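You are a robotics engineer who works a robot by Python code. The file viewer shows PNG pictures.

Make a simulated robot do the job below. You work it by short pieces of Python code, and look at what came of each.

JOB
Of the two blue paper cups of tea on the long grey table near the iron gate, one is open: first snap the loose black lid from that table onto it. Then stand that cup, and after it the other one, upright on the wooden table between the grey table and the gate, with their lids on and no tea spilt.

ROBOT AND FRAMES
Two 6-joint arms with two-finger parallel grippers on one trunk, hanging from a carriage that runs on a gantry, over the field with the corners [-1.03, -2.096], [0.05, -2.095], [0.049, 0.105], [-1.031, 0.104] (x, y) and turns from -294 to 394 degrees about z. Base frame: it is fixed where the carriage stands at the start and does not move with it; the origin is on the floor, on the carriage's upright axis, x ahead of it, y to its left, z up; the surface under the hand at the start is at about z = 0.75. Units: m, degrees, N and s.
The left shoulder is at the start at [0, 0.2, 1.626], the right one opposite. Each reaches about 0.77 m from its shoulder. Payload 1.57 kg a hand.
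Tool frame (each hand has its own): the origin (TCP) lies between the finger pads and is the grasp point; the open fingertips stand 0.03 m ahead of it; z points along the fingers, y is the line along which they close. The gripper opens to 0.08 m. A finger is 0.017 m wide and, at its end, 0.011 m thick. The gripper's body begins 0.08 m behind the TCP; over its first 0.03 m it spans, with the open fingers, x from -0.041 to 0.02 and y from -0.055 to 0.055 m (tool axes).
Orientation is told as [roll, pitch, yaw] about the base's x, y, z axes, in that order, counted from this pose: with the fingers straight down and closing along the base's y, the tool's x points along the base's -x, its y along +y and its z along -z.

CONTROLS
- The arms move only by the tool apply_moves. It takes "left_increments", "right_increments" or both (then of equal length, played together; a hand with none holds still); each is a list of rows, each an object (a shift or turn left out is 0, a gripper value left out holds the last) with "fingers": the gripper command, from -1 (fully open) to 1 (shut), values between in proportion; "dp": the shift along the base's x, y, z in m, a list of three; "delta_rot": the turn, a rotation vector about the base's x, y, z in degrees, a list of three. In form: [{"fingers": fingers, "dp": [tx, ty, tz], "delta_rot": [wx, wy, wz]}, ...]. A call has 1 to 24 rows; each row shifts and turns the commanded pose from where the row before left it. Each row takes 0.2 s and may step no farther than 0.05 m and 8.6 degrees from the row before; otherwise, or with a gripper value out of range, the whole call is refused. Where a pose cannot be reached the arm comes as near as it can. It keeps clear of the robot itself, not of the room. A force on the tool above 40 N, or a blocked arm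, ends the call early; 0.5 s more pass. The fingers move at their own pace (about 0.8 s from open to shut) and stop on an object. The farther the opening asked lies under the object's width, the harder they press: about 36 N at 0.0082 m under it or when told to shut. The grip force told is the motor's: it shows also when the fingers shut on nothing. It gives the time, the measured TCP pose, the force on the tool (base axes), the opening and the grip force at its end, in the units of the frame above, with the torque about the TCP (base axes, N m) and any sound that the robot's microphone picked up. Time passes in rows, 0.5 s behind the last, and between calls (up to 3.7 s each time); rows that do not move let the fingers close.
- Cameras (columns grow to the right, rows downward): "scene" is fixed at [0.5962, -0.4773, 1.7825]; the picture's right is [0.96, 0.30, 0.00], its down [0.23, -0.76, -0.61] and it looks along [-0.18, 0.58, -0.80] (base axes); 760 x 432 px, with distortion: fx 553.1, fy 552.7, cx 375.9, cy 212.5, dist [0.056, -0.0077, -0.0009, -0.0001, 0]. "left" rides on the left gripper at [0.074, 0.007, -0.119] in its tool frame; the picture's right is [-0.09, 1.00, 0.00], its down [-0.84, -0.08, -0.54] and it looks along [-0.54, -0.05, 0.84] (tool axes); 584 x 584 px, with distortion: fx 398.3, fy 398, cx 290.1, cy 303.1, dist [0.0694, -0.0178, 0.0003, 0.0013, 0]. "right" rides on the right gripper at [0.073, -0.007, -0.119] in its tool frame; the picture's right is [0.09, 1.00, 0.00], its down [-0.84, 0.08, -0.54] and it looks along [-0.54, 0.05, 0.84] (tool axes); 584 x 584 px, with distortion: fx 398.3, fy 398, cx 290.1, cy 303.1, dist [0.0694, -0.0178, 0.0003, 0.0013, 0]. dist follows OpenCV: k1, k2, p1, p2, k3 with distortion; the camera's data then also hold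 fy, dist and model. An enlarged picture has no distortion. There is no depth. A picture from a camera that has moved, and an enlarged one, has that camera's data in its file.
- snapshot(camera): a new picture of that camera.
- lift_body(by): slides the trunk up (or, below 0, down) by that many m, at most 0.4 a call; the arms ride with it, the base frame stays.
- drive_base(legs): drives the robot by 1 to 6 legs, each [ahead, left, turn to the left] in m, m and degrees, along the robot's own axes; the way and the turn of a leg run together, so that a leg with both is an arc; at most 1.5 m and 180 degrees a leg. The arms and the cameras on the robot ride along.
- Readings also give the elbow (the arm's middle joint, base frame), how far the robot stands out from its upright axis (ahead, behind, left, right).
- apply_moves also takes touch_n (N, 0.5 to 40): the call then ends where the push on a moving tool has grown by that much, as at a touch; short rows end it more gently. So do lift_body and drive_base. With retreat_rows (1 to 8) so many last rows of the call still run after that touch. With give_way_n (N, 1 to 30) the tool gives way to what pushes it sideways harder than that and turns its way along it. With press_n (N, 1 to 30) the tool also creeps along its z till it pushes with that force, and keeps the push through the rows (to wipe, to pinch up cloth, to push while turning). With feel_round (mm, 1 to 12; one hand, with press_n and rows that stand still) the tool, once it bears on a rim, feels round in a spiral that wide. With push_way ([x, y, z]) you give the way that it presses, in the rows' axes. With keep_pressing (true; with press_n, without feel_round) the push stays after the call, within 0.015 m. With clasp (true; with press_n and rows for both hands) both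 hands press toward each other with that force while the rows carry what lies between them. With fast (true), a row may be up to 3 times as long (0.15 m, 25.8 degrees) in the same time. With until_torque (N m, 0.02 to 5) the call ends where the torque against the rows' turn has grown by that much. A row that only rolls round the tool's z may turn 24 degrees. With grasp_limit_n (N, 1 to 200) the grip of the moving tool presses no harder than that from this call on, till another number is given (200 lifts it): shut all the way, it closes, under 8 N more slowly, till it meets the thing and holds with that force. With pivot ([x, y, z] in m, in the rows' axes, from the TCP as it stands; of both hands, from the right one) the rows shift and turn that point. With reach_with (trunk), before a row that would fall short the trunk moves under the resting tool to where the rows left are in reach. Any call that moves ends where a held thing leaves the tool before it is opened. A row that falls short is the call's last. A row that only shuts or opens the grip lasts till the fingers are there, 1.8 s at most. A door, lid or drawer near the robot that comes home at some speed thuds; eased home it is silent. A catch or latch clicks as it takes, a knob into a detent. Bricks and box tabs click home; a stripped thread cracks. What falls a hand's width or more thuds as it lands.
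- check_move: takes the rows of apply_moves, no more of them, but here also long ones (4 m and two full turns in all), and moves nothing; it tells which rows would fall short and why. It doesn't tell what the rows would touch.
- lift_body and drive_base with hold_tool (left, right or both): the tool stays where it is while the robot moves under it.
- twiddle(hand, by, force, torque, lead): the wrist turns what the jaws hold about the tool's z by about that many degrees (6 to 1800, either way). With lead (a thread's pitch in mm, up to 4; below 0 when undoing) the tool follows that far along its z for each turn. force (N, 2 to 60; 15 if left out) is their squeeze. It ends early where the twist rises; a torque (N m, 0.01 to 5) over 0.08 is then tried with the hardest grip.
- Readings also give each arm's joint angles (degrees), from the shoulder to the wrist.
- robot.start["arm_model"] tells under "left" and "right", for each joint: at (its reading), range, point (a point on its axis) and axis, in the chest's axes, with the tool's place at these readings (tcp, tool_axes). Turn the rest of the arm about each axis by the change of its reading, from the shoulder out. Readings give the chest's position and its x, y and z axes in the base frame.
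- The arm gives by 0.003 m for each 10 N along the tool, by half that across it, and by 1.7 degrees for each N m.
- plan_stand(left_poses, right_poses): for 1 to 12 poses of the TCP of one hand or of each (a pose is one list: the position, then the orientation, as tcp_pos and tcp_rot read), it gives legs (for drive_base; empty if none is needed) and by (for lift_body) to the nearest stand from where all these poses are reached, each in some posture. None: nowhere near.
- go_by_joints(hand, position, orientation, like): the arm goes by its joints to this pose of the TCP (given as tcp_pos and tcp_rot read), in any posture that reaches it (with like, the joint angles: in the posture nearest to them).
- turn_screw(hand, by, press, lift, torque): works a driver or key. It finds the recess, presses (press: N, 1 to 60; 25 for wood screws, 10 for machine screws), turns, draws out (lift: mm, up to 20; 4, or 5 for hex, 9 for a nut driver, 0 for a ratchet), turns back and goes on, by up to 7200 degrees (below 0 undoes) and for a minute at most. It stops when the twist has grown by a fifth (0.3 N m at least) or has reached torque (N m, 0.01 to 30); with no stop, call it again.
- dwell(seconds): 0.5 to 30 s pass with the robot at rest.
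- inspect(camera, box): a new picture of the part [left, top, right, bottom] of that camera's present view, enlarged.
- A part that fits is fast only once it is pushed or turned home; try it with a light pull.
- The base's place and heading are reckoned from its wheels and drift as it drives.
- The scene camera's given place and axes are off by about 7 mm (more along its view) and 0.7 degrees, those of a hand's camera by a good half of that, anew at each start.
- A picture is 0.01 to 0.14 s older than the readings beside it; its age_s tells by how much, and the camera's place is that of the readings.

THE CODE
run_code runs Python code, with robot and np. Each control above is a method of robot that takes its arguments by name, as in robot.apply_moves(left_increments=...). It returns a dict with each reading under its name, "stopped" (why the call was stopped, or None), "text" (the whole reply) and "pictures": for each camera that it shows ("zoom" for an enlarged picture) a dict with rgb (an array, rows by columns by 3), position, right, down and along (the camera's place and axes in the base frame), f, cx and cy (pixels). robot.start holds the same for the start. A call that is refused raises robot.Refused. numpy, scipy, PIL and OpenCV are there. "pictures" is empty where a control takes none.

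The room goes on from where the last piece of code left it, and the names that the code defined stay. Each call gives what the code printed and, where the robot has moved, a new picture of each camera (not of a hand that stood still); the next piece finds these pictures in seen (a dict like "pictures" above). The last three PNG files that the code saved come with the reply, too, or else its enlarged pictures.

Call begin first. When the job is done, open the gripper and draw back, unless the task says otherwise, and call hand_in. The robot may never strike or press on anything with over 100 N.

Request:
begin()

```text
The code runs in /workdir/runs/start0.
time_s: 0.0
left_tcp_pos: [0.2286, 0.1987, 0.9983]
left_tcp_rot: [0.0, -28.6, 0.0]
left_wrist_force: [-0.1, -0.9, -0.7]
left_ft_torque: [0.05, 0.0, 0.0]
left_width: 0.0801
left_grip_force: 0.0
left_joint angles: [0.0, -20.4, 0.0, 83.8, 0.0, -34.8, 0.0]
left_elbow: [-0.0728, 0.1977, 1.3304]
right_tcp_pos: [0.3311, -0.0587, 0.9983]
right_tcp_rot: [0.0, 0.0, -0.1]
right_wrist_force: [-0.5, 0.1, 0.3]
right_ft_torque: [-0.01, -0.04, 0.0]
right_width: 0.0799
right_grip_force: 0.1
right_joint angles: [-23.2, 31.5, 0.0, 23.5, 0.0, -55.0, 23.2]
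right_elbow: [0.1688, -0.1245, 1.3858]
trunk travel left (down, up): [-0.625, 0.011]
robot x, y, heading: [0.0016, -0.0018, -0.2]
stands out: [0.38, 0.134, 0.263, 0.282]
chest position: [0.0007, 0.0003, 1.6253]
chest axes: [[1.0, 0.0, 0.0], [0.0, 1.0, 0.0], [0.0, 0.0, 1.0]]
at 0 s; pictures: scene, right, left
```

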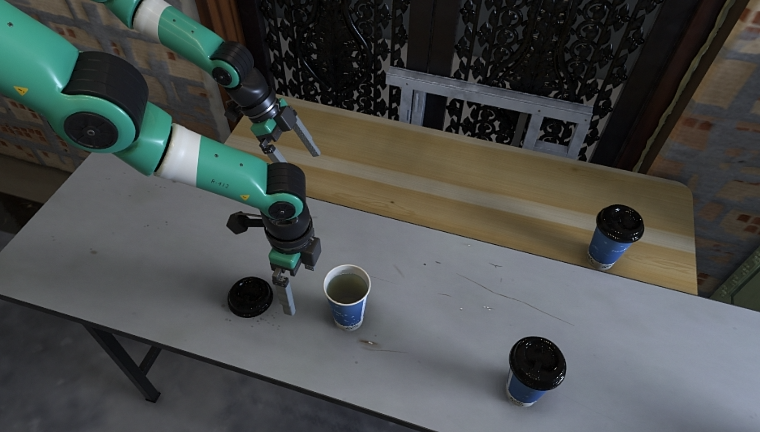

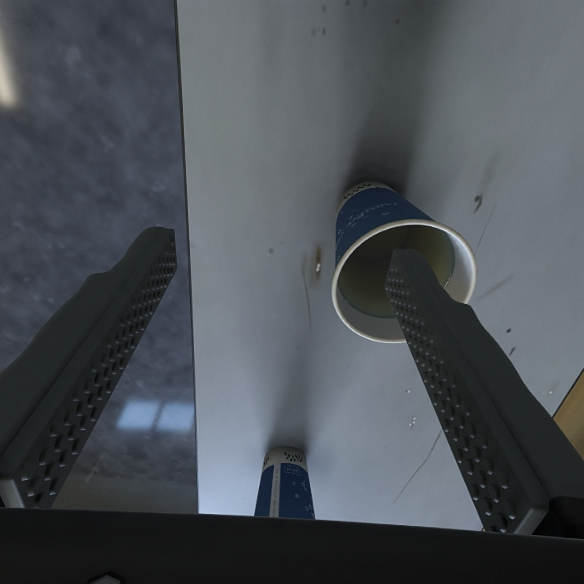

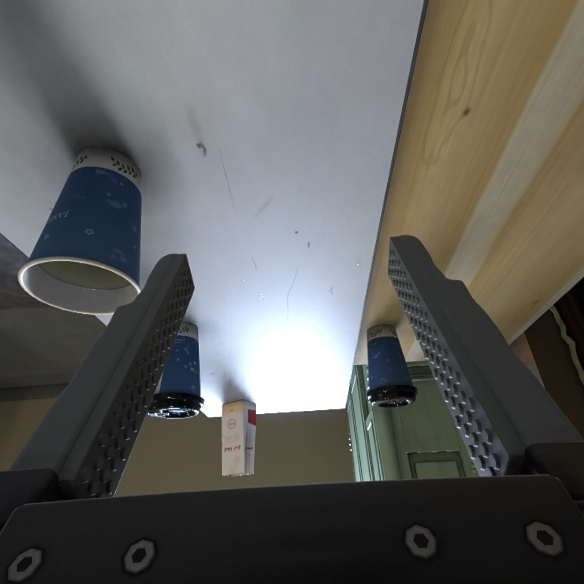

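```python
import numpy as np, cv2
from PIL import Image
s=robot.start
for k,v in s.items():
    if k not in('pictures',): print(k, v)
for c,p in s['pictures'].items():
    print(c,{k:v for k,v in p.items() if k!='rgb'})
r=robot.inspect(camera='scene',box=[200,230,400,350])
print(r['text'])
r2=robot.inspect(camera='scene',box=[470,180,700,420])
```

```text
stopped None
text time_s: 0.0
left_tcp_pos: [0.2286, 0.1987, 0.9983]
left_tcp_rot: [0.0, -28.6, 0.0]
left_wrist_force: [-0.1, -0.9, -0.7]
left_ft_torque: [0.05, 0.0, 0.0]
left_width: 0.0801
left_grip_force: 0.0
left_joint angles: [0.0, -20.4, 0.0, 83.8, 0.0, -34.8, 0.0]
left_elbow: [-0.0728, 0.1977, 1.3304]
right_tcp_pos: [0.3311, -0.0587, 0.9983]
right_tcp_rot: [0.0, 0.0, -0.1]
right_wrist_force: [-0.5, 0.1, 0.3]
right_ft_torque: [-0.01, -0.04, 0.0]
right_width: 0.0799
right_grip_force: 0.1
right_joint angles: [-23.2, 31.5, 0.0, 23.5, 0.0, -55.0, 23.2]
right_elbow: [0.1688, -0.1245, 1.3858]
trunk travel left (down, up): [-0.625, 0.011]
robot x, y, heading: [0.0016, -0.0018, -0.2]
stands out: [0.38, 0.134, 0.263, 0.282]
chest position: [0.0007, 0.0003, 1.6253]
chest axes: [[1.0, 0.0, 0.0], [0.0, 1.0, 0.0], [0.0, 0.0, 1.0]]
time_s 0.0
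left_tcp_pos [0.2286, 0.1987, 0.9983]
left_tcp_rot [0.0, -28.6, 0.0]
left_wrist_force [-0.1, -0.9, -0.7]
left_ft_torque [0.05, 0.0, 0.0]
left_width 0.0801
left_grip_force 0.0
left_joint angles [0.0, -20.4, 0.0, 83.8, 0.0, -34.8, 0.0]
left_elbow [-0.0728, 0.1977, 1.3304]
right_tcp_pos [0.3311, -0.0587, 0.9983]
right_tcp_rot [0.0, 0.0, -0.1]
right_wrist_force [-0.5, 0.1, 0.3]
right_ft_torque [-0.01, -0.04, 0.0]
right_width 0.0799
right_grip_force 0.1
right_joint angles [-23.2, 31.5, 0.0, 23.5, 0.0, -55.0, 23.2]
right_elbow [0.1688, -0.1245, 1.3858]
trunk travel left (down, up) [-0.625, 0.011]
robot x, y, heading [0.0016, -0.0018, -0.2]
stands out [0.38, 0.134, 0.263, 0.282]
chest position [0.0007, 0.0003, 1.6253]
chest axes [[1.0, 0.0, 0.0], [0.0, 1.0, 0.0], [0.0, 0.0, 1.0]]
arm_model {'left': {'at': [-0.02, -20.37, 0.0, 83.82, -0.01, -34.8, 0.02], 'range': [[-107.0, 107.0], [-66.0, 124.0], [0.0, 0.0], [2.0, 147.0], [-164.0, 164.0], [-55.0, 115.0], [-172.0, 172.0]], 'point': [[0.0, 0.1996, 0.0952], [0.0, 0.1996, 0.0], [-0.0316, 0.1996, -0.0852], [-0.0741, 0.1996, -0.2956], [-0.0217, 0.1996, -0.3591], [0.1213, 0.1995, -0.4306], [0.1548, 0.1995, -0.492]], 'axis': [[0.0, 0.0, 1.0], [-0.0003, -1.0, 0.0], [0.0, 0.0, 0.0], [-0.0003, -1.0, 0.0], [-0.8945, 0.0003, 0.447], [-0.0004, -1.0, -0.0002], [-0.4794, 0.0, 0.8776]], 'slides': [False, False, False, False, False, False, False], 'tcp': [0.2292, 0.1995, -0.628], 'tool_axes': [[-0.8776, 0.0001, -0.4794], [0.0, 1.0, 0.0], [0.4794, 0.0, -0.8776]]}, 'right': {'at': [-23.18, 31.51, 0.0, 23.5, 0.0, -55.0, 23.18], 'range': [[-107.0, 107.0], [-66.0, 124.0], [0.0, 0.0], [2.0, 147.0], [-164.0, 164.0], [-55.0, 115.0], [-172.0, 172.0]], 'point': [[0.0, -0.1996, 0.0952], [0.0, -0.1996, 0.0], [0.0437, -0.1809, -0.0775], [0.1717, -0.1261, -0.2408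], [0.2107, -0.1093, -0.3113], [0.3311, -0.0578, -0.403], [0.3311, -0.0578, -0.473]], 'axis': [[0.0, 0.0, -1.0], [0.3936, -0.9193, 0.0], [0.0, 0.0, 0.0], [0.3936, -0.9193, 0.0], [0.7531, 0.3224, -0.5735], [0.3936, -0.9193, 0.0], [0.0, 0.0, -1.0]], 'slides': [False, False, False, False, False, False, False], 'tcp': [0.3312, -0.0578, -0.628], 'tool_axes': [[-1.0, 0.0, 0.0], [0.0, 1.0, 0.0], [0.0, 0.0, -1.0]]}}
scene {'position': array([ 0.5962, -0.4773,  1.7825]), 'right': array([0.9555, 0.2951, 0.    ]), 'down': array([ 0.2346, -0.7598, -0.6063]), 'along': array([-0.1789,  0.5793, -0.7952]), 'f': 553.1, 'cx': 375.9, 'cy': 212.5, 'fy': 552.7, 'dist': array([ 0.056 , -0.0077, -0.0009, -0.0001,  0.    ]), 'model': 'radial', 'age_s': 0.084}
right {'position': array([ 0.2591, -0.0634,  1.1173]), 'right': array([-0.0925,  0.9957,  0.    ]), 'down': array([0.8365, 0.0777, 0.5425]), 'along': array([ 0.5402,  0.0502, -0.8401]), 'f': 398.3, 'cx': 290.1, 'cy': 303.1, 'fy': 398.0, 'dist': array([ 0.0694, -0.0178,  0.0003,  0.0013,  0.    ]), 'model': 'radial', 'age_s': 0.015}
left {'position': array([0.1089, 0.2062, 1.0663]), 'right': array([0.08  , 0.9958, 0.0444]), 'down': array([ 0.4754, -0.0772,  0.8763]), 'along': array([ 0.8761, -0.049 , -0.4796]), 'f': 398.3, 'cx': 290.1, 'cy': 303.1, 'fy': 398.0, 'dist': array([ 0.0694, -0.0178,  0.0003,  0.0013,  0.    ]), 'model': 'radial', 'age_s': 0.032}
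3.63 times; it has an f, cx and cy of its own
at 0 s; pictures: 002_zoom.png, 003_zoom.png
```

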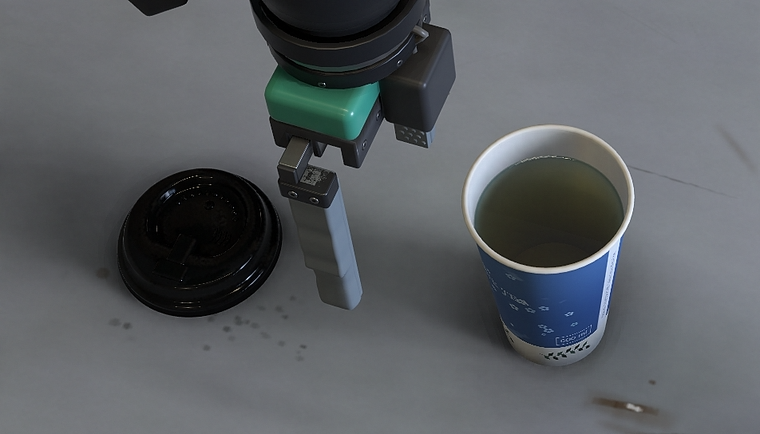

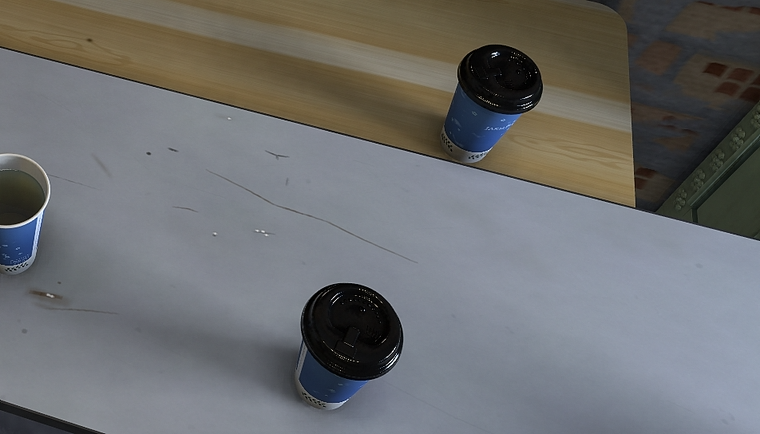

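```python
from scipy.spatial.transform import Rotation as Rot
from scipy.optimize import least_squares
def ray(p,u,v):
    fy=p.get('fy',p['f'])
    if 'dist' in p and p['dist'] is not None and np.any(p['dist']):
        K=np.array([[p['f'],0,p['cx']],[0,fy,p['cy']],[0,0,1]])
        x,y=cv2.undistortPoints(np.array([[[u,v]]],float),K,np.array(p['dist'],float))[0,0]
    else:
        x=(u-p['cx'])/p['f'];y=(v-p['cy'])/fy
    d=x*np.array(p['right'])+y*np.array(p['down'])+np.array(p['along'])
    return np.array(p['position']),d/np.linalg.norm(d)
def onz(p,u,v,z):
    o,d=ray(p,u,v);return o+d*(z-o[2])/d[2]
def proj(p,P):
    P=np.atleast_2d(P)-np.array(p['position'])
    X=P@np.array(p['right']);Y=P@np.array(p['down']);Z=P@np.array(p['along'])
    x=X/Z;y=Y/Z
    if 'dist' in p and p['dist'] is not None:
        k1,k2,p1,p2,k3=p['dist'];r2=x*x+y*y;g=1+k1*r2+k2*r2**2+k3*r2**3
        x,y=x*g+2*p1*x*y+p2*(r2+2*x*x),y*g+p1*(r2+2*y*y)+2*p2*x*y
    return np.c_[p['f']*x+p['cx'],p.get('fy',p['f'])*y+p['cy']]
def tri(obs):
    A=np.zeros((3,3));b=np.zeros(3)
    for p,u,v in obs:
        o,d=ray(p,u,v);M=np.eye(3)-np.outer(d,d);A+=M;b+=M@o
    X=np.linalg.solve(A,b)
    return X,[np.round(proj(p,X)[0]-[u,v],1) for p,u,v in obs]
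np.set_printoptions(precision=4,suppress=True,linewidth=150)
S=s['pictures']
print('open rim',tri([(S['scene'],347,284.5),(S['right'],404.5,281),(S['left'],80,285)]))
print('stain',tri([(S['scene'],371,343),(S['right'],318,265)]))
print('mark',tri([(S['scene'],424,264),(S['left'],296,232)]))
print('mark2',tri([(S['scene'],488,308),(S['left'],260,296),(S['right'],412,423)]))
print('cup2 top',tri([(S['scene'],538,362),(S['left'],175,405)]))
print('cup3 top',tri([(S['scene'],620,222),(S['left'],391,397)]))
print('lid',onz(S['scene'],250,297,0.755),onz(S['scene'],228,297,0.755),onz(S['scene'],273,297,0.755))
for n,uv in dict(near1=(0,297),near2=(440,431),far1=(310,198),far2=(759,311),left=(90,153),w1=(285,97),w2=(690,185),w3=(697,294)).items(): print(n,onz(S['scene'],*uv,0.75))
print(r['pictures']['zoom'].keys())
Z1=r['pictures']['zoom'];Z2=r2['pictures']['zoom']
```

```text
open rim (array([0.3879, 0.0152, 0.8783]), [array([ 0.4, -5.6]), array([-17.6,  -0.9]), array([ 3. , -2.3])])
stain (array([ 0.4511, -0.0225,  0.7303]), [array([ 2.7, -3.4]), array([-6.6, -4.6])])
mark (array([0.5088, 0.1881, 0.7383]), [array([ 2.6, -3.4]), array([-6.4, -4.1])])
mark2 (array([0.6616, 0.1248, 0.7475]), [array([ 2.8, -6.9]), array([-1.6,  0.7]), array([-9.3, -7. ])])
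cup2 top (array([ 0.7524, -0.0357,  0.883 ]), [array([ 3.1, -4. ]), array([-4.5, -2.6])])
cup3 top (array([0.8776, 0.3369, 0.8572]), [array([ 1.8, -5.5]), array([-5.5, -3.9])])
lid [ 0.1797 -0.0181  0.755 ] [ 0.1361 -0.0314  0.755 ] [ 0.2254 -0.0042  0.755 ]
near1 [-0.3103 -0.1629  0.75  ]
near2 [ 0.6191 -0.1622  0.75  ]
far1 [0.2003 0.27   0.75  ]
far2 [1.1781 0.2634 0.75  ]
left [-0.3789  0.2422  0.75  ]
w1 [0.0035 0.586  0.75  ]
w2 [1.0592 0.576  0.75  ]
w3 [1.0639 0.2677 0.75  ]
dict_keys(['position', 'right', 'down', 'along', 'f', 'cx', 'cy', 'age_s', 'rgb'])
at 0 s; pictures: none, as the robot has not moved
```

```python
AM=s['arm_model']
R0=np.diag([-1.,1,-1])
def rpy2R(rpy): return Rot.from_euler('xyz',rpy,degrees=True).as_matrix()@R0
def R2rpy(R): return Rot.from_matrix(R@R0.T).as_euler('xyz',degrees=True)
def fk(hand,q,chest=(0,0,1.6253),head=0,pts=False):
    m=AM[hand];T=np.eye(4);P=[]
    for i in range(7):
        a=np.array(m['axis'][i]);p=np.array(m['point'][i])
        P.append(T[:3,:3]@p+T[:3,3])
        if np.linalg.norm(a)<.5: continue
        Ri=Rot.from_rotvec(a/np.linalg.norm(a)*np.radians(q[i]-m['at'][i])).as_matrix()
        Ti=np.eye(4);Ti[:3,:3]=Ri;Ti[:3,3]=p-Ri@p;T=T@Ti
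    Rc=Rot.from_euler('z',head,degrees=True).as_matrix()
    pos=Rc@(T[:3,:3]@np.array(m['tcp'])+T[:3,3])+np.array(chest)
    R=Rc@T[:3,:3]@np.array(m['tool_axes']).T
    if pts: return pos,R,[Rc@x+np.array(chest) for x in P]
    return pos,R
for h in('left','right'):
    p,R=fk(h,s[h+'_joint angles']);print(p,R2rpy(R), s[h+'_tcp_pos'],s[h+'_tcp_rot'])
idx=[0,1,3,4,5,6]
def ik(hand,pos,R,chest=(0,0,1.6253),head=0,q0=None,n=12,seed=0):
    rg=np.array(AM[hand]['range'])[idx];rs=np.random.RandomState(seed);out=[]
    def f(x):
        q=np.zeros(7);q[idx]=x;p,Rr=fk(hand,q,chest,head)
        return np.r_[(p-pos),0.2*Rot.from_matrix(Rr@R.T).as_rotvec()]
    starts=[np.clip(np.array(q0)[idx],rg[:,0]+.01,rg[:,1]-.01)] if q0 is not None else [rs.uniform(rg[:,0],rg[:,1]) for _ in range(n)]
    for x0 in starts:
        o=least_squares(f,x0,bounds=(rg[:,0],rg[:,1]),x_scale=50,max_nfev=60)
        q=np.zeros(7);q[idx]=o.x;e=np.linalg.norm(o.fun)
        if q0 is not None: return q,e
        if e<1e-3 and not any(np.abs(q-w).max()<2 for w in out): out.append(q)
    return out
import time
t=time.time()
for P,rpy,cz in [((0.2,-0.02,0.9),(0,0,0),1.6253),((0.18,-0.02,0.77),(0,0,0),1.45),((0.39,0.015,0.9),(0,0,0),1.45),((0.39,0.015,0.9),(0,0,0),1.5),((0.39,0.015,0.9),(0,0,0),1.3)]:
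    for h in('right','left'):
        print(h,P,cz,[np.round(q) for q in ik(h,np.array(P),rpy2R(rpy),(0,0,cz),n=8)])
print(time.time()-t)
```

```text
[0.2288 0.1996 0.9971] [  0.0023 -28.5961   0.0033] [0.2286, 0.1987, 0.9983] [0.0, -28.6, 0.0]
[ 0.331  -0.0577  0.9972] [-0.0039  0.0092 -0.    ] [0.3311, -0.0587, 0.9983] [0.0, 0.0, -0.1]
right (0.2, -0.02, 0.9) 1.6253 []
left (0.2, -0.02, 0.9) 1.6253 []
right (0.18, -0.02, 0.77) 1.45 [array([-45.,   9.,   0.,  46.,  -0., -55.,  45.])]
left (0.18, -0.02, 0.77) 1.45 [array([-51.,  18.,   0.,  31.,   0., -50.,  51.])]
right (0.39, 0.015, 0.9) 1.45 []
left (0.39, 0.015, 0.9) 1.45 [array([-25.,  51.,   0.,   4.,   0., -55.,  25.])]
right (0.39, 0.015, 0.9) 1.5 []
left (0.39, 0.015, 0.9) 1.5 []
right (0.39, 0.015, 0.9) 1.3 []
left (0.39, 0.015, 0.9) 1.3 []
4.75335955619812
at 0 s; pictures: none, as the robot has not moved
```

```python
ST={'r':s}
LOG=[]
def upd(r):
    if 'left_tcp_pos' in r: ST['r']=r
    return r
def pose(h):
    r=ST['r'];return np.array(r[h+'_tcp_pos']),rpy2R(r[h+'_tcp_rot'])
def show(r,hs=('left','right')):
    print('stopped:',r['stopped'],'t',r.get('time_s'))
    for h in hs:
        print(' ',h,r[h+'_tcp_pos'],r[h+'_tcp_rot'],'F',r[h+'_wrist_force'],'T',r[h+'_ft_torque'],'w',r[h+'_width'],'g',r[h+'_grip_force'],'q',r[h+'_joint angles'])
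    print('  chest',r.get('chest position'),'base',r.get('robot x, y, heading'))
    keys=('time_s','left_','right_','trunk travel','robot x','stands out','chest ')
    for l in r['text'].split('\n'):
        if not l.startswith(keys): print('  |',l)
def mkrows(dp,drot=(0,0,0),step=0.03,rstep=6,fingers=None,n=None):
    dp=np.array(dp,float);drot=np.array(drot,float)
    if n is None: n=int(max(1,np.ceil(np.linalg.norm(dp)/step),np.ceil(np.linalg.norm(drot)/rstep)))
    rows=[{'dp':(dp/n).tolist(),'delta_rot':(drot/n).tolist()} for _ in range(n)]
    if fingers is not None:
        for x in rows:x['fingers']=fingers
    return rows
def rows_to(h,pos=None,R=None,**k):
    p,Rc=pose(h)
    dp=np.zeros(3) if pos is None else np.array(pos)-p
    dr=np.zeros(3) if R is None else Rot.from_matrix(R@Rc.T).as_rotvec(degrees=True)
    return mkrows(dp,dr,**k)
def do(h,rows,quiet=False,**k):
    r=upd(robot.apply_moves(**{h+'_increments':rows},**k))
    if not quiet: show(r,(h,))
    return r
def chk(h,rows):
    r=robot.check_move(**{h+'_increments':rows});print('CHECK',r['text']);return r
def snap(c):
    r=robot.snapshot(camera=c);p=r['pictures'][c];return p
rows=rows_to('right',(0.19,-0.03,0.975),rpy2R((0,0,0)))
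chk('right',rows)
r=do('right',rows)
print(r['pictures'].keys())
```

```text
CHECK right hand would fall short: row 1, 2, 3, 4, 5 (row 1: joint 5 at its end (1 is at the shoulder); short by 0.026 m and 0.0 degrees; no clear posture reaches the last pose from here; it does with the tool turned by [15.0, 0.0, 0.0] degrees about the base axes; with reach_with the robot looks for a place from which the rows are in reach)
stopped: None t 0.7
  right [0.3296, -0.0573, 0.9965] [0.0, 0.0, -0.1] F [0.1, 0.1, 0.1] T [-0.02, -0.03, 0.03] w 0.0799 g 0.0 q [-23.5, 30.8, 0.0, 24.6, 0.0, -55.4, 23.5]
  chest [0.0007, 0.0003, 1.6253] base [0.0016, -0.0018, -0.2]
  | right hand out of reach, approached as far as the arm can: row 1 (row 1: joint 5 at its end (1 is at the shoulder); short by 0.026 m and 0.0 degrees)
  | right joints allow a turn about the tool's z of: [150.0, -190.0]
dict_keys([])
at 1 s; pictures: scene
```

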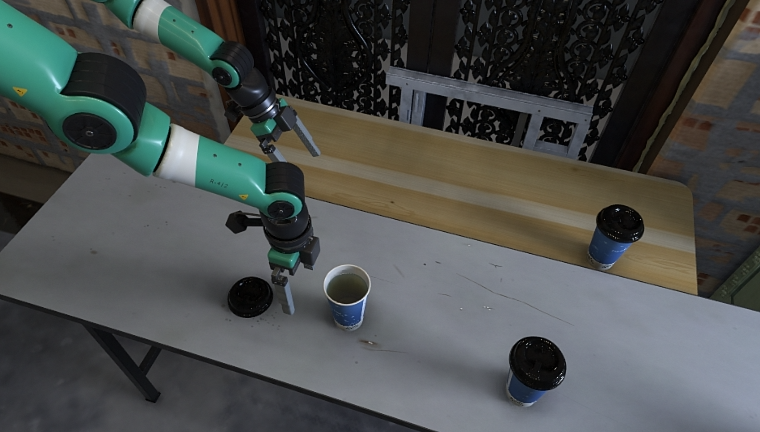

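```python
def planar(j2,j4,j6):
    q=[0,j2,0,j4,0,j6,0];p,R=fk('left',q,(0,0,0));return p[0],p[2]
import itertools
for tilt in (0,15,30,60,75):
    pts=np.array([planar(a,b,tilt-a-b)+(a,b) for a in range(-66,124,2) for b in range(2,148,2) if -55<=tilt-a-b<=115])
    print('tilt',tilt)
    for r0 in np.arange(0.0,0.8,0.05):
        m=np.abs(pts[:,0]-r0)<0.006
        if m.any(): print('  r %.2f z %.3f..%.3f'%(r0,pts[m,1].min(),pts[m,1].max()),end=';')
    print()
```

```text
tilt 0
  r 0.00 z -0.767..-0.644;  r 0.05 z -0.765..-0.669;  r 0.10 z -0.759..-0.686;  r 0.15 z -0.747..-0.694;  r 0.20 z -0.731..-0.693;  r 0.25 z -0.708..-0.686;  r 0.30 z -0.680..-0.663;  r 0.35 z -0.643..-0.633;  r 0.40 z -0.593..-0.582;
tilt 15
  r 0.00 z -0.757..-0.483;  r 0.05 z -0.759..-0.542;  r 0.10 z -0.758..-0.583;  r 0.15 z -0.752..-0.608;  r 0.20 z -0.741..-0.625;  r 0.25 z -0.726..-0.633;  r 0.30 z -0.705..-0.632;  r 0.35 z -0.678..-0.622;  r 0.40 z -0.642..-0.602;  r 0.45 z -0.597..-0.575;  r 0.50 z -0.537..-0.521;  r 0.55 z -0.452..-0.429;
tilt 30
  r 0.00 z -0.726..-0.531;  r 0.05 z -0.734..-0.468;  r 0.10 z -0.737..-0.433;  r 0.15 z -0.736..-0.487;  r 0.20 z -0.730..-0.522;  r 0.25 z -0.721..-0.543;  r 0.30 z -0.704..-0.555;  r 0.35 z -0.683..-0.557;  r 0.40 z -0.656..-0.552;  r 0.45 z -0.623..-0.538;  r 0.50 z -0.578..-0.510;  r 0.55 z -0.521..-0.471;  r 0.60 z -0.443..-0.412;  r 0.65 z -0.293..-0.262;
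tilt 60
  r 0.00 z -0.620..-0.492;  r 0.05 z -0.636..-0.472;  r 0.10 z -0.647..-0.431;  r 0.15 z -0.653..-0.348;  r 0.20 z -0.655..-0.343;  r 0.25 z -0.652..-0.335;  r 0.30 z -0.645..-0.326;  r 0.35 z -0.633..-0.343;  r 0.40 z -0.615..-0.351;  r 0.45 z -0.593..-0.351;  r 0.50 z -0.563..-0.343;  r 0.55 z -0.527..-0.325;  r 0.60 z -0.478..-0.293;  r 0.65 z -0.415..-0.250;  r 0.70 z -0.322..0.088;
tilt 75
  r 0.00 z -0.557..-0.444;  r 0.05 z -0.575..-0.429;  r 0.10 z -0.589..-0.399;  r 0.15 z -0.597..-0.338;  r 0.20 z -0.600..-0.288;  r 0.25 z -0.600..-0.286;  r 0.30 z -0.594..-0.274;  r 0.35 z -0.584..-0.243;  r 0.40 z -0.570..-0.237;  r 0.45 z -0.550..-0.236;  r 0.50 z -0.524..-0.225;  r 0.55 z -0.490..-0.206;  r 0.60 z -0.447..-0.178;  r 0.65 z -0.391..-0.127;  r 0.70 z -0.314..0.199;  r 0.75 z -0.182..0.066;
at 1 s; pictures: none, as the robot has not moved
```

```python
def ok(h,rows):
    r=robot.check_move(**{h+'_increments':rows})
    good='fall short' not in r['text']
    if not good: print('CHECK',r['text'])
    return good
def go(h,pos=None,R=None,step=0.03,rstep=6,n=None,fingers=None,quiet=False,**k):
    rows=rows_to(h,pos,R,step=step,rstep=rstep,n=n,fingers=fingers)
    if not ok(h,rows): raise RuntimeError('not reachable')
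    return do(h,rows,quiet=quiet,**k)
print(robot.check_move(right_increments=rows_to('right',(0.33,-0.057,1.0),rpy2R((0,-20,0))))['text'])
r=go('right',(0.33,-0.057,1.0),rpy2R((0,-20,0)))
r=go('right',(0.15,-0.05,0.96),rpy2R((0,-20,20)))
```

```text
right hand would fall short: row 1, 2 (row 1: joint 5 at its end (1 is at the shoulder); short by 0.002 m and 4.0 degrees; another posture of the arm reaches the last pose; with reach_with the robot looks for a place from which the rows are in reach)
CHECK right hand would fall short: row 1, 2 (row 1: joint 5 at its end (1 is at the shoulder); short by 0.002 m and 4.0 degrees; another posture of the arm reaches the last pose; with reach_with the robot looks for a place from which the rows are in reach)
Traceback (most recent call last):
  File "code6", line 12, in <module>
    r=go('right',(0.33,-0.057,1.0),rpy2R((0,-20,0)))
  File "code6", line 9, in go
    if not ok(h,rows): raise RuntimeError('not reachable')
                       ^^^^^^^^^^^^^^^^^^^^^^^^^^^^^^^^^^^
RuntimeError: not reachable
at 1 s; pictures: scene
```

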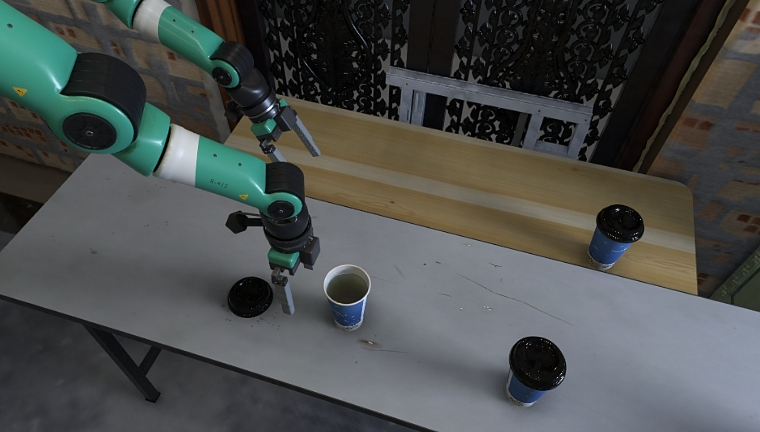

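```python
def cur(h):
    r=ST['r'];ax=np.array(r['chest axes'])
    return np.array(r[h+'_joint angles']),np.array(r['chest position']),np.degrees(np.arctan2(ax[0][1],ax[0][0]))
def jrows(h,qt,step=0.03,rstep=6,verbose=True):
    q,c,hd=cur(h)
    for n in range(1,60):
        Ps=[fk(h,q+(qt-q)*i/n,c,hd) for i in range(n+1)]
        rows=[{'dp':(b[0]-a[0]).tolist(),'delta_rot':Rot.from_matrix(b[1]@a[1].T).as_rotvec(degrees=True).tolist()} for a,b in zip(Ps,Ps[1:])]
        if max(np.linalg.norm(x['dp']) for x in rows)<=step and max(np.linalg.norm(x['delta_rot']) for x in rows)<=rstep: break
    if verbose: print('path',np.round([p[0] for p in Ps[::max(1,n//5)]],3).tolist(),'n',n)
    return rows
def solve(h,pos,R,q0=None):
    q,c,hd=cur(h)
    qq,e=ik(h,np.array(pos),R,c,hd,q0=q if q0 is None else q0)
    return qq,e
def goj(h,pos,R,q0=None,**k):
    qq,e=solve(h,pos,R,q0);print('q',np.round(qq,1),'err',round(e,4))
    assert e<1e-3
    rows=jrows(h,qq,**k)
    for i in range(0,len(rows),24):
        if not ok(h,rows[i:i+24]): raise RuntimeError('not reachable')
        r=do(h,rows[i:i+24])
        if r['stopped']: break
    return r
r=goj('right',(0.15,-0.05,0.96),rpy2R((0,-20,20)))
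```

```text
q [-58.  -13.4   0.   71.9 -17.7 -43.8  49.2] err 0.0
path [[0.329, -0.056, 0.996], [0.307, -0.046, 0.981], [0.283, -0.038, 0.969], [0.259, -0.034, 0.959], [0.236, -0.032, 0.953], [0.212, -0.033, 0.95], [0.19, -0.036, 0.95], [0.169, -0.042, 0.953], [0.15, -0.05, 0.96]] n 8
stopped: None t 3.0
  right [0.1489, -0.0499, 0.9591] [0.3, -19.7, 19.9] F [0.2, 0.4, 0.3] T [-0.03, 0.0, 0.02] w 0.0799 g 0.1 q [-57.7, -12.9, 0.0, 70.9, -17.4, -43.4, 49.0]
  chest [0.0007, 0.0003, 1.6253] base [0.0016, -0.0018, -0.2]
  | right joints allow a turn about the tool's z of: [120.0, -220.0]
at 3 s; pictures: scene, right
```

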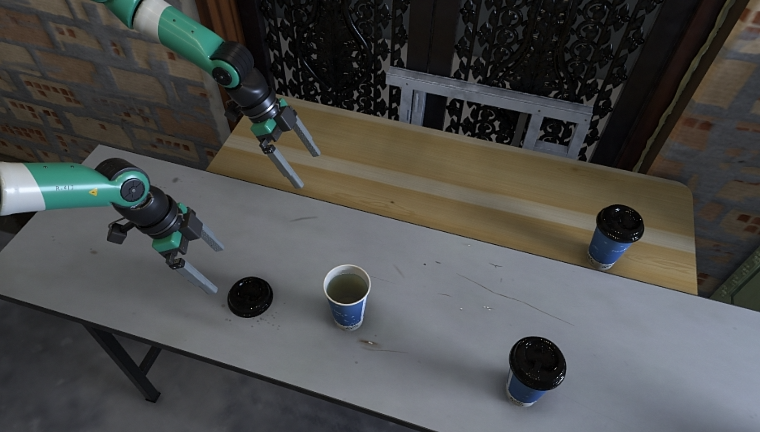

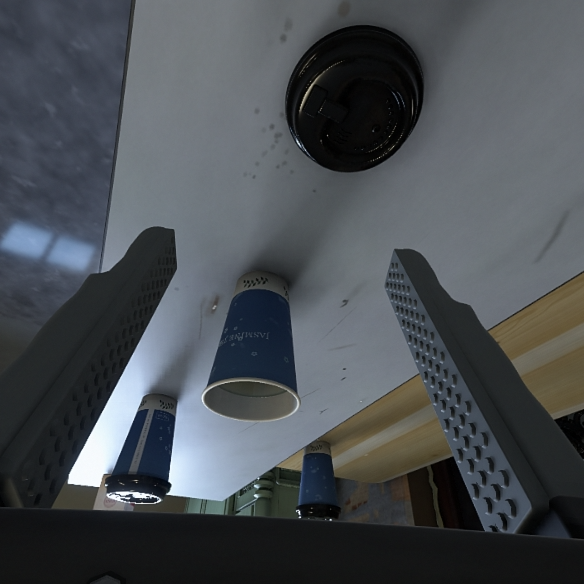

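```python
V={'s0':S['scene'],'r0':S['right'],'l0':S['left']}
V['r1']=seen['right'];V['s1']=seen['scene']
PO={'r0':(np.array(s['right_tcp_pos']),rpy2R(s['right_tcp_rot'])),'l0':(np.array(s['left_tcp_pos']),rpy2R(s['left_tcp_rot'])),'r1':pose('right')}
def zoom(c,box,name=None,gamma=1.0,flip=False):
    p=robot.inspect(camera=c,box=box)['pictures']['zoom']
    if name:
        V[name]=p
        im=(255*(p['rgb']/255.)**gamma).astype(np.uint8)
        if flip: im=im[::-1,::-1]
        Image.fromarray(im).save(name+'.png')
    return p
zoom('right',[270,15,440,185],'r1lid',0.5)
zoom('right',[165,260,335,430],'r1cup',0.7)
zoom('scene',[200,265,300,330],'s1lid',0.5)
```

```text
at 3 s; pictures: r1lid.png, r1cup.png, s1lid.png
```

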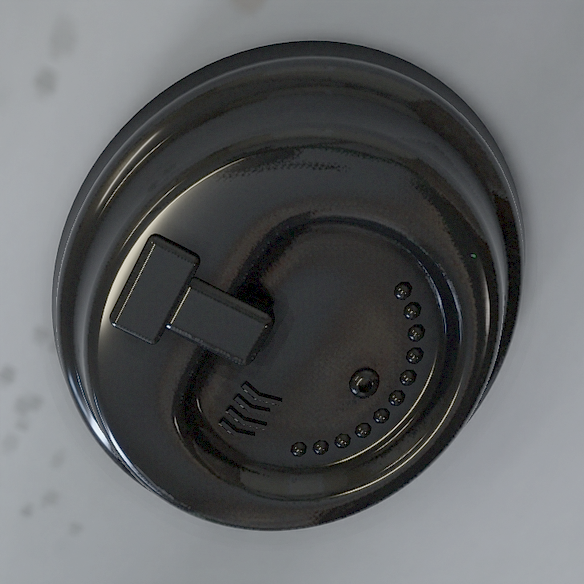

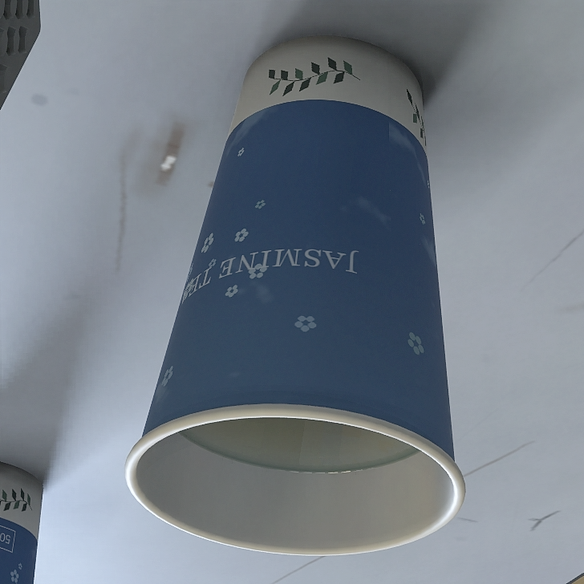

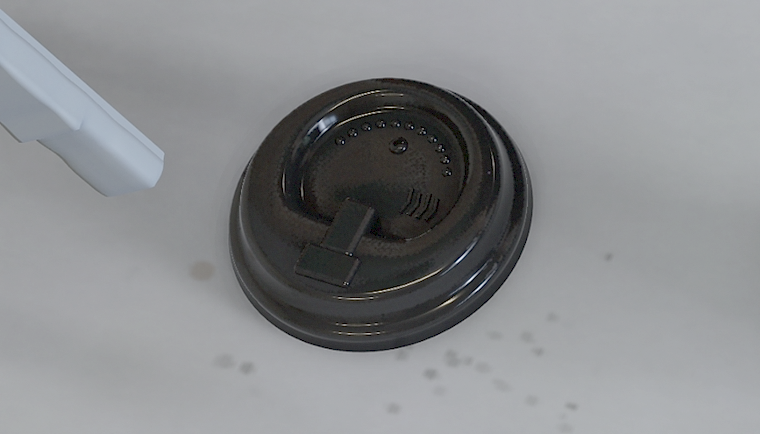

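```python
zoom('right',[85,390,205,510],'r1cup2',0.6)
zoom('right',[95,450,180,535],'r1cup2lid',0.5)
zoom('left',[340,315,440,415],'l0cup3',0.6)
for k in('r1cup2','r1cup2lid','l0cup3','r1lid','r1cup','s1lid'): print(k,{a:b for a,b in V[k].items() if a!='rgb'})
```

```text
r1cup2 {'position': array([ 0.0517, -0.0932,  1.0461]), 'right': array([-0.4199,  0.9072, -0.0273]), 'down': array([0.5433, 0.2754, 0.7931]), 'along': array([ 0.727 ,  0.3182, -0.6084]), 'f': 1971.6, 'cx': 998.0, 'cy': -422.1, 'age_s': 0.02}
r1cup2lid {'position': array([ 0.0517, -0.0932,  1.0461]), 'right': array([-0.4199,  0.9072, -0.0273]), 'down': array([0.5433, 0.2754, 0.7931]), 'along': array([ 0.727 ,  0.3182, -0.6084]), 'f': 2785.9, 'cx': 1337.0, 'cy': -1003.5, 'age_s': 0.02}
l0cup3 {'position': array([0.109 , 0.2062, 1.0663]), 'right': array([0.08  , 0.9958, 0.0442]), 'down': array([ 0.4754, -0.0771,  0.8763]), 'along': array([ 0.8761, -0.0492, -0.4796]), 'f': 2338.2, 'cx': -288.7, 'cy': -69.2, 'age_s': 0.037}
r1lid {'position': array([ 0.0517, -0.0932,  1.0461]), 'right': array([-0.4199,  0.9072, -0.0273]), 'down': array([0.5433, 0.2754, 0.7931]), 'along': array([ 0.727 ,  0.3182, -0.6084]), 'f': 1388.2, 'cx': 69.8, 'cy': 982.9, 'age_s': 0.02}
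r1cup {'position': array([ 0.0517, -0.0932,  1.0461]), 'right': array([-0.4199,  0.9072, -0.0273]), 'down': array([0.5433, 0.2754, 0.7931]), 'along': array([ 0.727 ,  0.3182, -0.6084]), 'f': 1374.9, 'cx': 429.3, 'cy': 148.6, 'age_s': 0.02}
s1lid {'position': array([ 0.5962, -0.4773,  1.7825]), 'right': array([0.9555, 0.2951, 0.    ]), 'down': array([ 0.2346, -0.7598, -0.6063]), 'along': array([-0.1789,  0.5793, -0.7952]), 'f': 3695.2, 'cx': 1216.6, 'cy': -349.1, 'age_s': 0.056}
at 3 s; pictures: r1cup2.png, r1cup2lid.png, l0cup3.png
```

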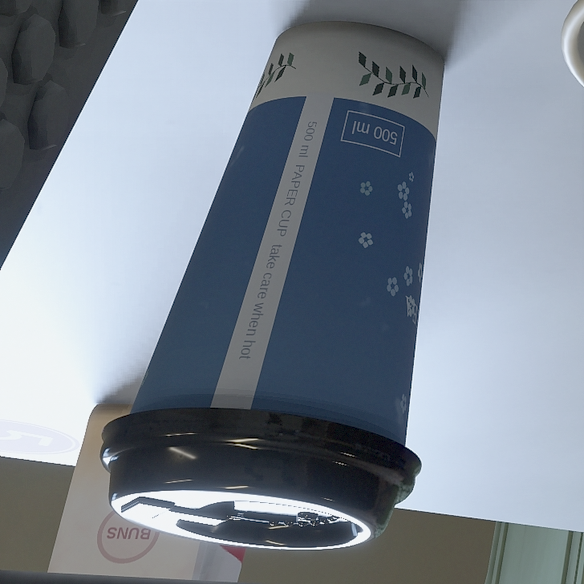

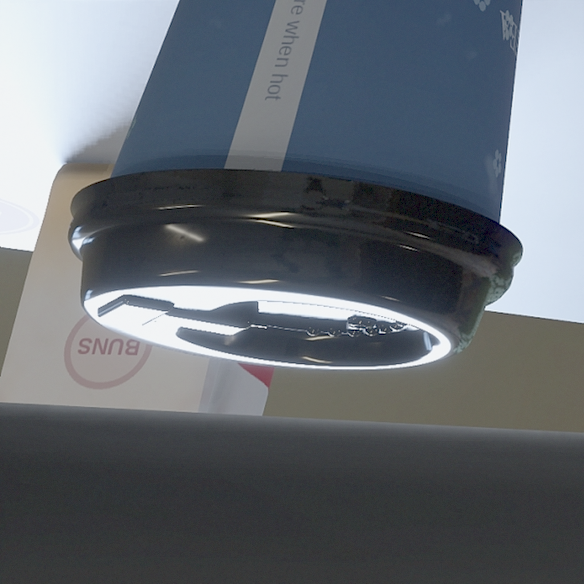

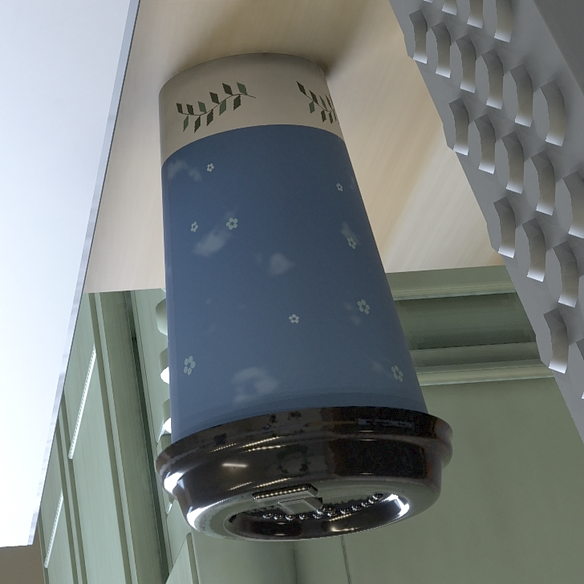

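```python
def rect(p,c,half=0.06,N=900,gamma=0.6,grid=0.01,up=(0,0,1)):
    o=np.array(p['position']);c=np.array(c);a=(c-o)/np.linalg.norm(c-o)
    rt=np.cross(a,up);rt/=np.linalg.norm(rt);dn=np.cross(a,rt)
    g=np.linspace(-half,half,N);X,Y=np.meshgrid(g,g)
    P=c+X[...,None]*rt+Y[...,None]*dn
    uv=proj(p,P.reshape(-1,3)).reshape(N,N,2).astype(np.float32)
    im=cv2.remap(np.ascontiguousarray(p['rgb']),uv[...,0],uv[...,1],cv2.INTER_CUBIC)
    im=(255*(im/255.)**gamma).astype(np.uint8)
    if grid:
        ov=im.copy()
        for t in np.arange(-np.floor(half/grid+1e-6)*grid,half+1e-9,grid):
            k=int(round((t+half)/(2*half)*(N-1)))
            cv2.line(ov,(k,0),(k,N),(255,60,60),1);cv2.line(ov,(0,k),(N,k),(255,60,60),1)
            cv2.putText(im,'%d'%round(t*1000),(k+2,12),0,.4,(255,255,0),1);cv2.putText(im,'%d'%round(-t*1000),(2,k-2),0,.4,(255,255,0),1)
        im=cv2.addWeighted(im,.7,ov,.3,0)
    return im
def save(im,n): Image.fromarray(im).save(n)
print(tri([(V['r1'],137,487),(V['l0'],175,405),(V['s0'],538,362)]))
print(tri([(V['r1'],215.5,305),(V['r0'],318,265)]))
print(onz(V['r1cup2'],240,520,0.897))
c=onz(V['r1cup2'],240,520,0.897)
save(rect(V['r1cup2lid'],c-[0,0,0.01],0.06),'a.png')
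save(rect(V['r1cup2'],c-[0,0,0.07],0.09),'b.png')
```

```text
(array([ 0.7511, -0.0345,  0.89  ]), [array([-1. , -6.1]), array([-4.5,  1.4]), array([ 3.4, -6.5])])
(array([ 0.4433, -0.0192,  0.7555]), [array([1.1, 0.3]), array([-1.4,  0. ])])
[ 0.8336 -0.0244  0.897 ]
at 3 s; pictures: a.png, b.png
```

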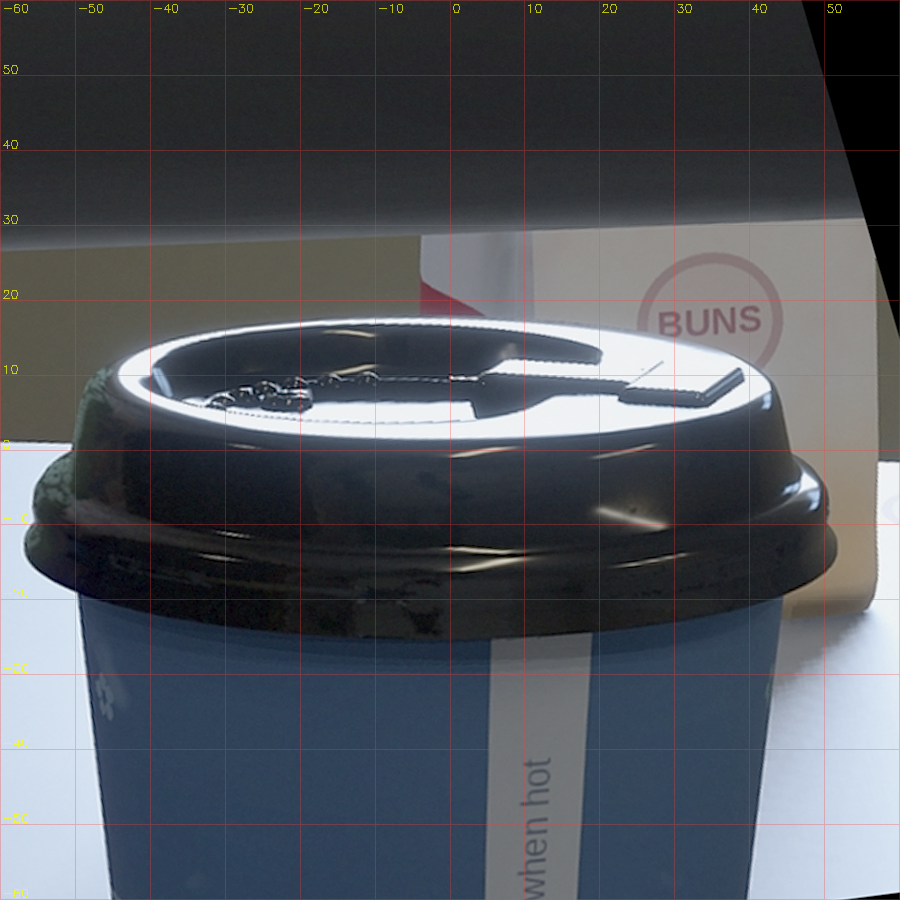

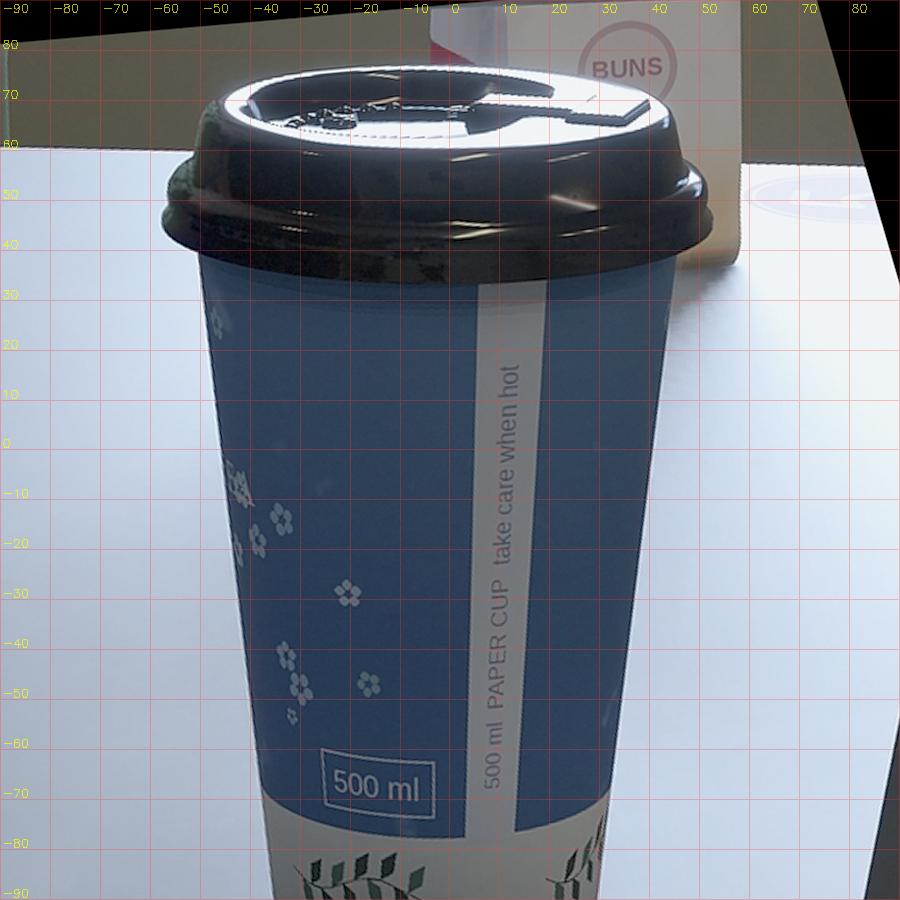

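```python
def keep(name,h):
    V[name]=snap(h);PO[name]=pose(h);return V[name]
def zoomat(h,P,half,name):
    p=V['_last'] if False else None
poses=[((0.13,0.03,0.945),(0,-20,-5)),((0.20,-0.10,0.93),(0,-12,50)),((0.22,-0.06,0.925),(-12,-8,20)),((0.10,-0.06,0.905),(0,-5,15)),((0.05,-0.02,0.91),(0,-15,0))]
for P,rpy in poses:
    print(P,rpy,solve('right',P,rpy2R(rpy)))
```

```text
(0.13, 0.03, 0.945) (0, -20, -5) (array([-77.4432,   9.25  ,   0.    ,  41.2573, -25.9564, -50.7663,  99.0752]), np.float64(1.4273875572876977e-12))
(0.2, -0.1, 0.93) (0, -12, 50) (array([-20.5309,  -3.3143,   0.    ,  55.3773,   8.8083, -41.9068, -35.5079]), np.float64(1.284833572065114e-09))
(0.22, -0.06, 0.925) (-12, -8, 20) (array([-44.718 ,  17.7054,   0.    ,  21.184 , -22.9846, -39.0028,  43.5309]), np.float64(1.2948990673356348e-10))
(0.1, -0.06, 0.905) (0, -5, 15) (array([-59.1063,  -3.1875,   0.    ,  47.3773,  -5.3359, -40.7078,  48.0467]), np.float64(1.9354641068157742e-08))
(0.05, -0.02, 0.91) (0, -15, 0) (array([-92.8752,   2.5381,   0.    ,  39.5511, -21.4765, -44.9075, 108.5454]), np.float64(8.509261644922827e-11))
at 3 s; pictures: none, as the robot has not moved
```

```python
for i,(P,rpy) in enumerate(poses):
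    r=goj('right',P,rpy2R(rpy),verbose=False)
    robot.dwell(seconds=0.5)
    rr=upd(robot.dwell(seconds=0.5))
    keep('r%d'%(i+2),'right')
    V['s%d'%(i+2)]=snap('scene')
save(np.vstack([np.hstack([V['r%d'%i]['rgb'] for i in (1,2,3)]),np.hstack([V['r%d'%i]['rgb'] for i in (4,5,6)])]),'a.png')
```

```text
q [-77.4   9.3   0.   41.3 -26.  -50.8  99.1] err 0.0
stopped: None t 4.5
  right [0.1279, 0.0291, 0.9459] [-0.1, -20.5, -5.1] F [-0.6, -0.1, -0.1] T [0.02, -0.04, 0.02] w 0.0799 g 0.1 q [-78.2, 9.0, 0.0, 41.6, -26.5, -51.3, 100.1]
  chest [0.0007, 0.0003, 1.6253] base [0.0016, -0.0018, -0.2]
  | right joints allow a turn about the tool's z of: [70.0, -270.0]
q [-20.5  -3.3   0.   55.4   8.8 -41.9 -35.5] err 0.0
stopped: None t 8.3
  right [0.1993, -0.0991, 0.9332] [0.0, -11.7, 50.2] F [-0.9, -0.4, 0.4] T [-0.02, -0.02, -0.03] w 0.0799 g 0.0 q [-20.6, -3.4, 0.0, 56.4, 8.6, -43.0, -35.4]
  chest [0.0007, 0.0003, 1.6253] base [0.0016, -0.0018, -0.2]
  | right joints allow a turn about the tool's z of: [200.0, -130.0]
q [-44.7  17.7   0.   21.2 -23.  -39.   43.5] err 0.0
stopped: None t 11.2
  right [0.2186, -0.0606, 0.9251] [-12.1, -8.2, 19.8] F [-0.2, -0.6, -0.1] T [-0.03, -0.01, 0.01] w 0.0799 g 0.0 q [-45.0, 19.2, 0.0, 17.5, -24.4, -37.1, 45.6]
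  chest [0.0007, 0.0003, 1.6253] base [0.0016, -0.0018, -0.2]
  | right joints allow a turn about the tool's z of: [120.0, -220.0]
q [-59.1  -3.2   0.   47.4  -5.3 -40.7  48. ] err 0.0
stopped: None t 13.7
  right [0.1002, -0.062, 0.9037] [-0.2, -5.3, 14.9] F [-0.5, 0.6, -0.1] T [0.02, -0.04, 0.0] w 0.0799 g 0.0 q [-59.2, -3.4, 0.0, 47.2, -5.9, -40.3, 48.8]
  chest [0.0007, 0.0003, 1.6253] base [0.0016, -0.0018, -0.2]
  | right joints allow a turn about the tool's z of: [120.0, -220.0]
q [-92.9   2.5   0.   39.6 -21.5 -44.9 108.5] err 0.0
stopped: None t 15.9
  right [0.0514, -0.0197, 0.91] [0.2, -14.9, 0.4] F [-0.7, -0.2, 0.6] T [-0.01, -0.02, 0.01] w 0.0799 g 0.0 q [-91.9, 2.7, 0.0, 38.9, -21.7, -43.9, 107.7]
  chest [0.0007, 0.0003, 1.6253] base [0.0016, -0.0018, -0.2]
  | right joints allow a turn about the tool's z of: [60.0, -280.0]
at 17 s; pictures: scene, right, a.png
```

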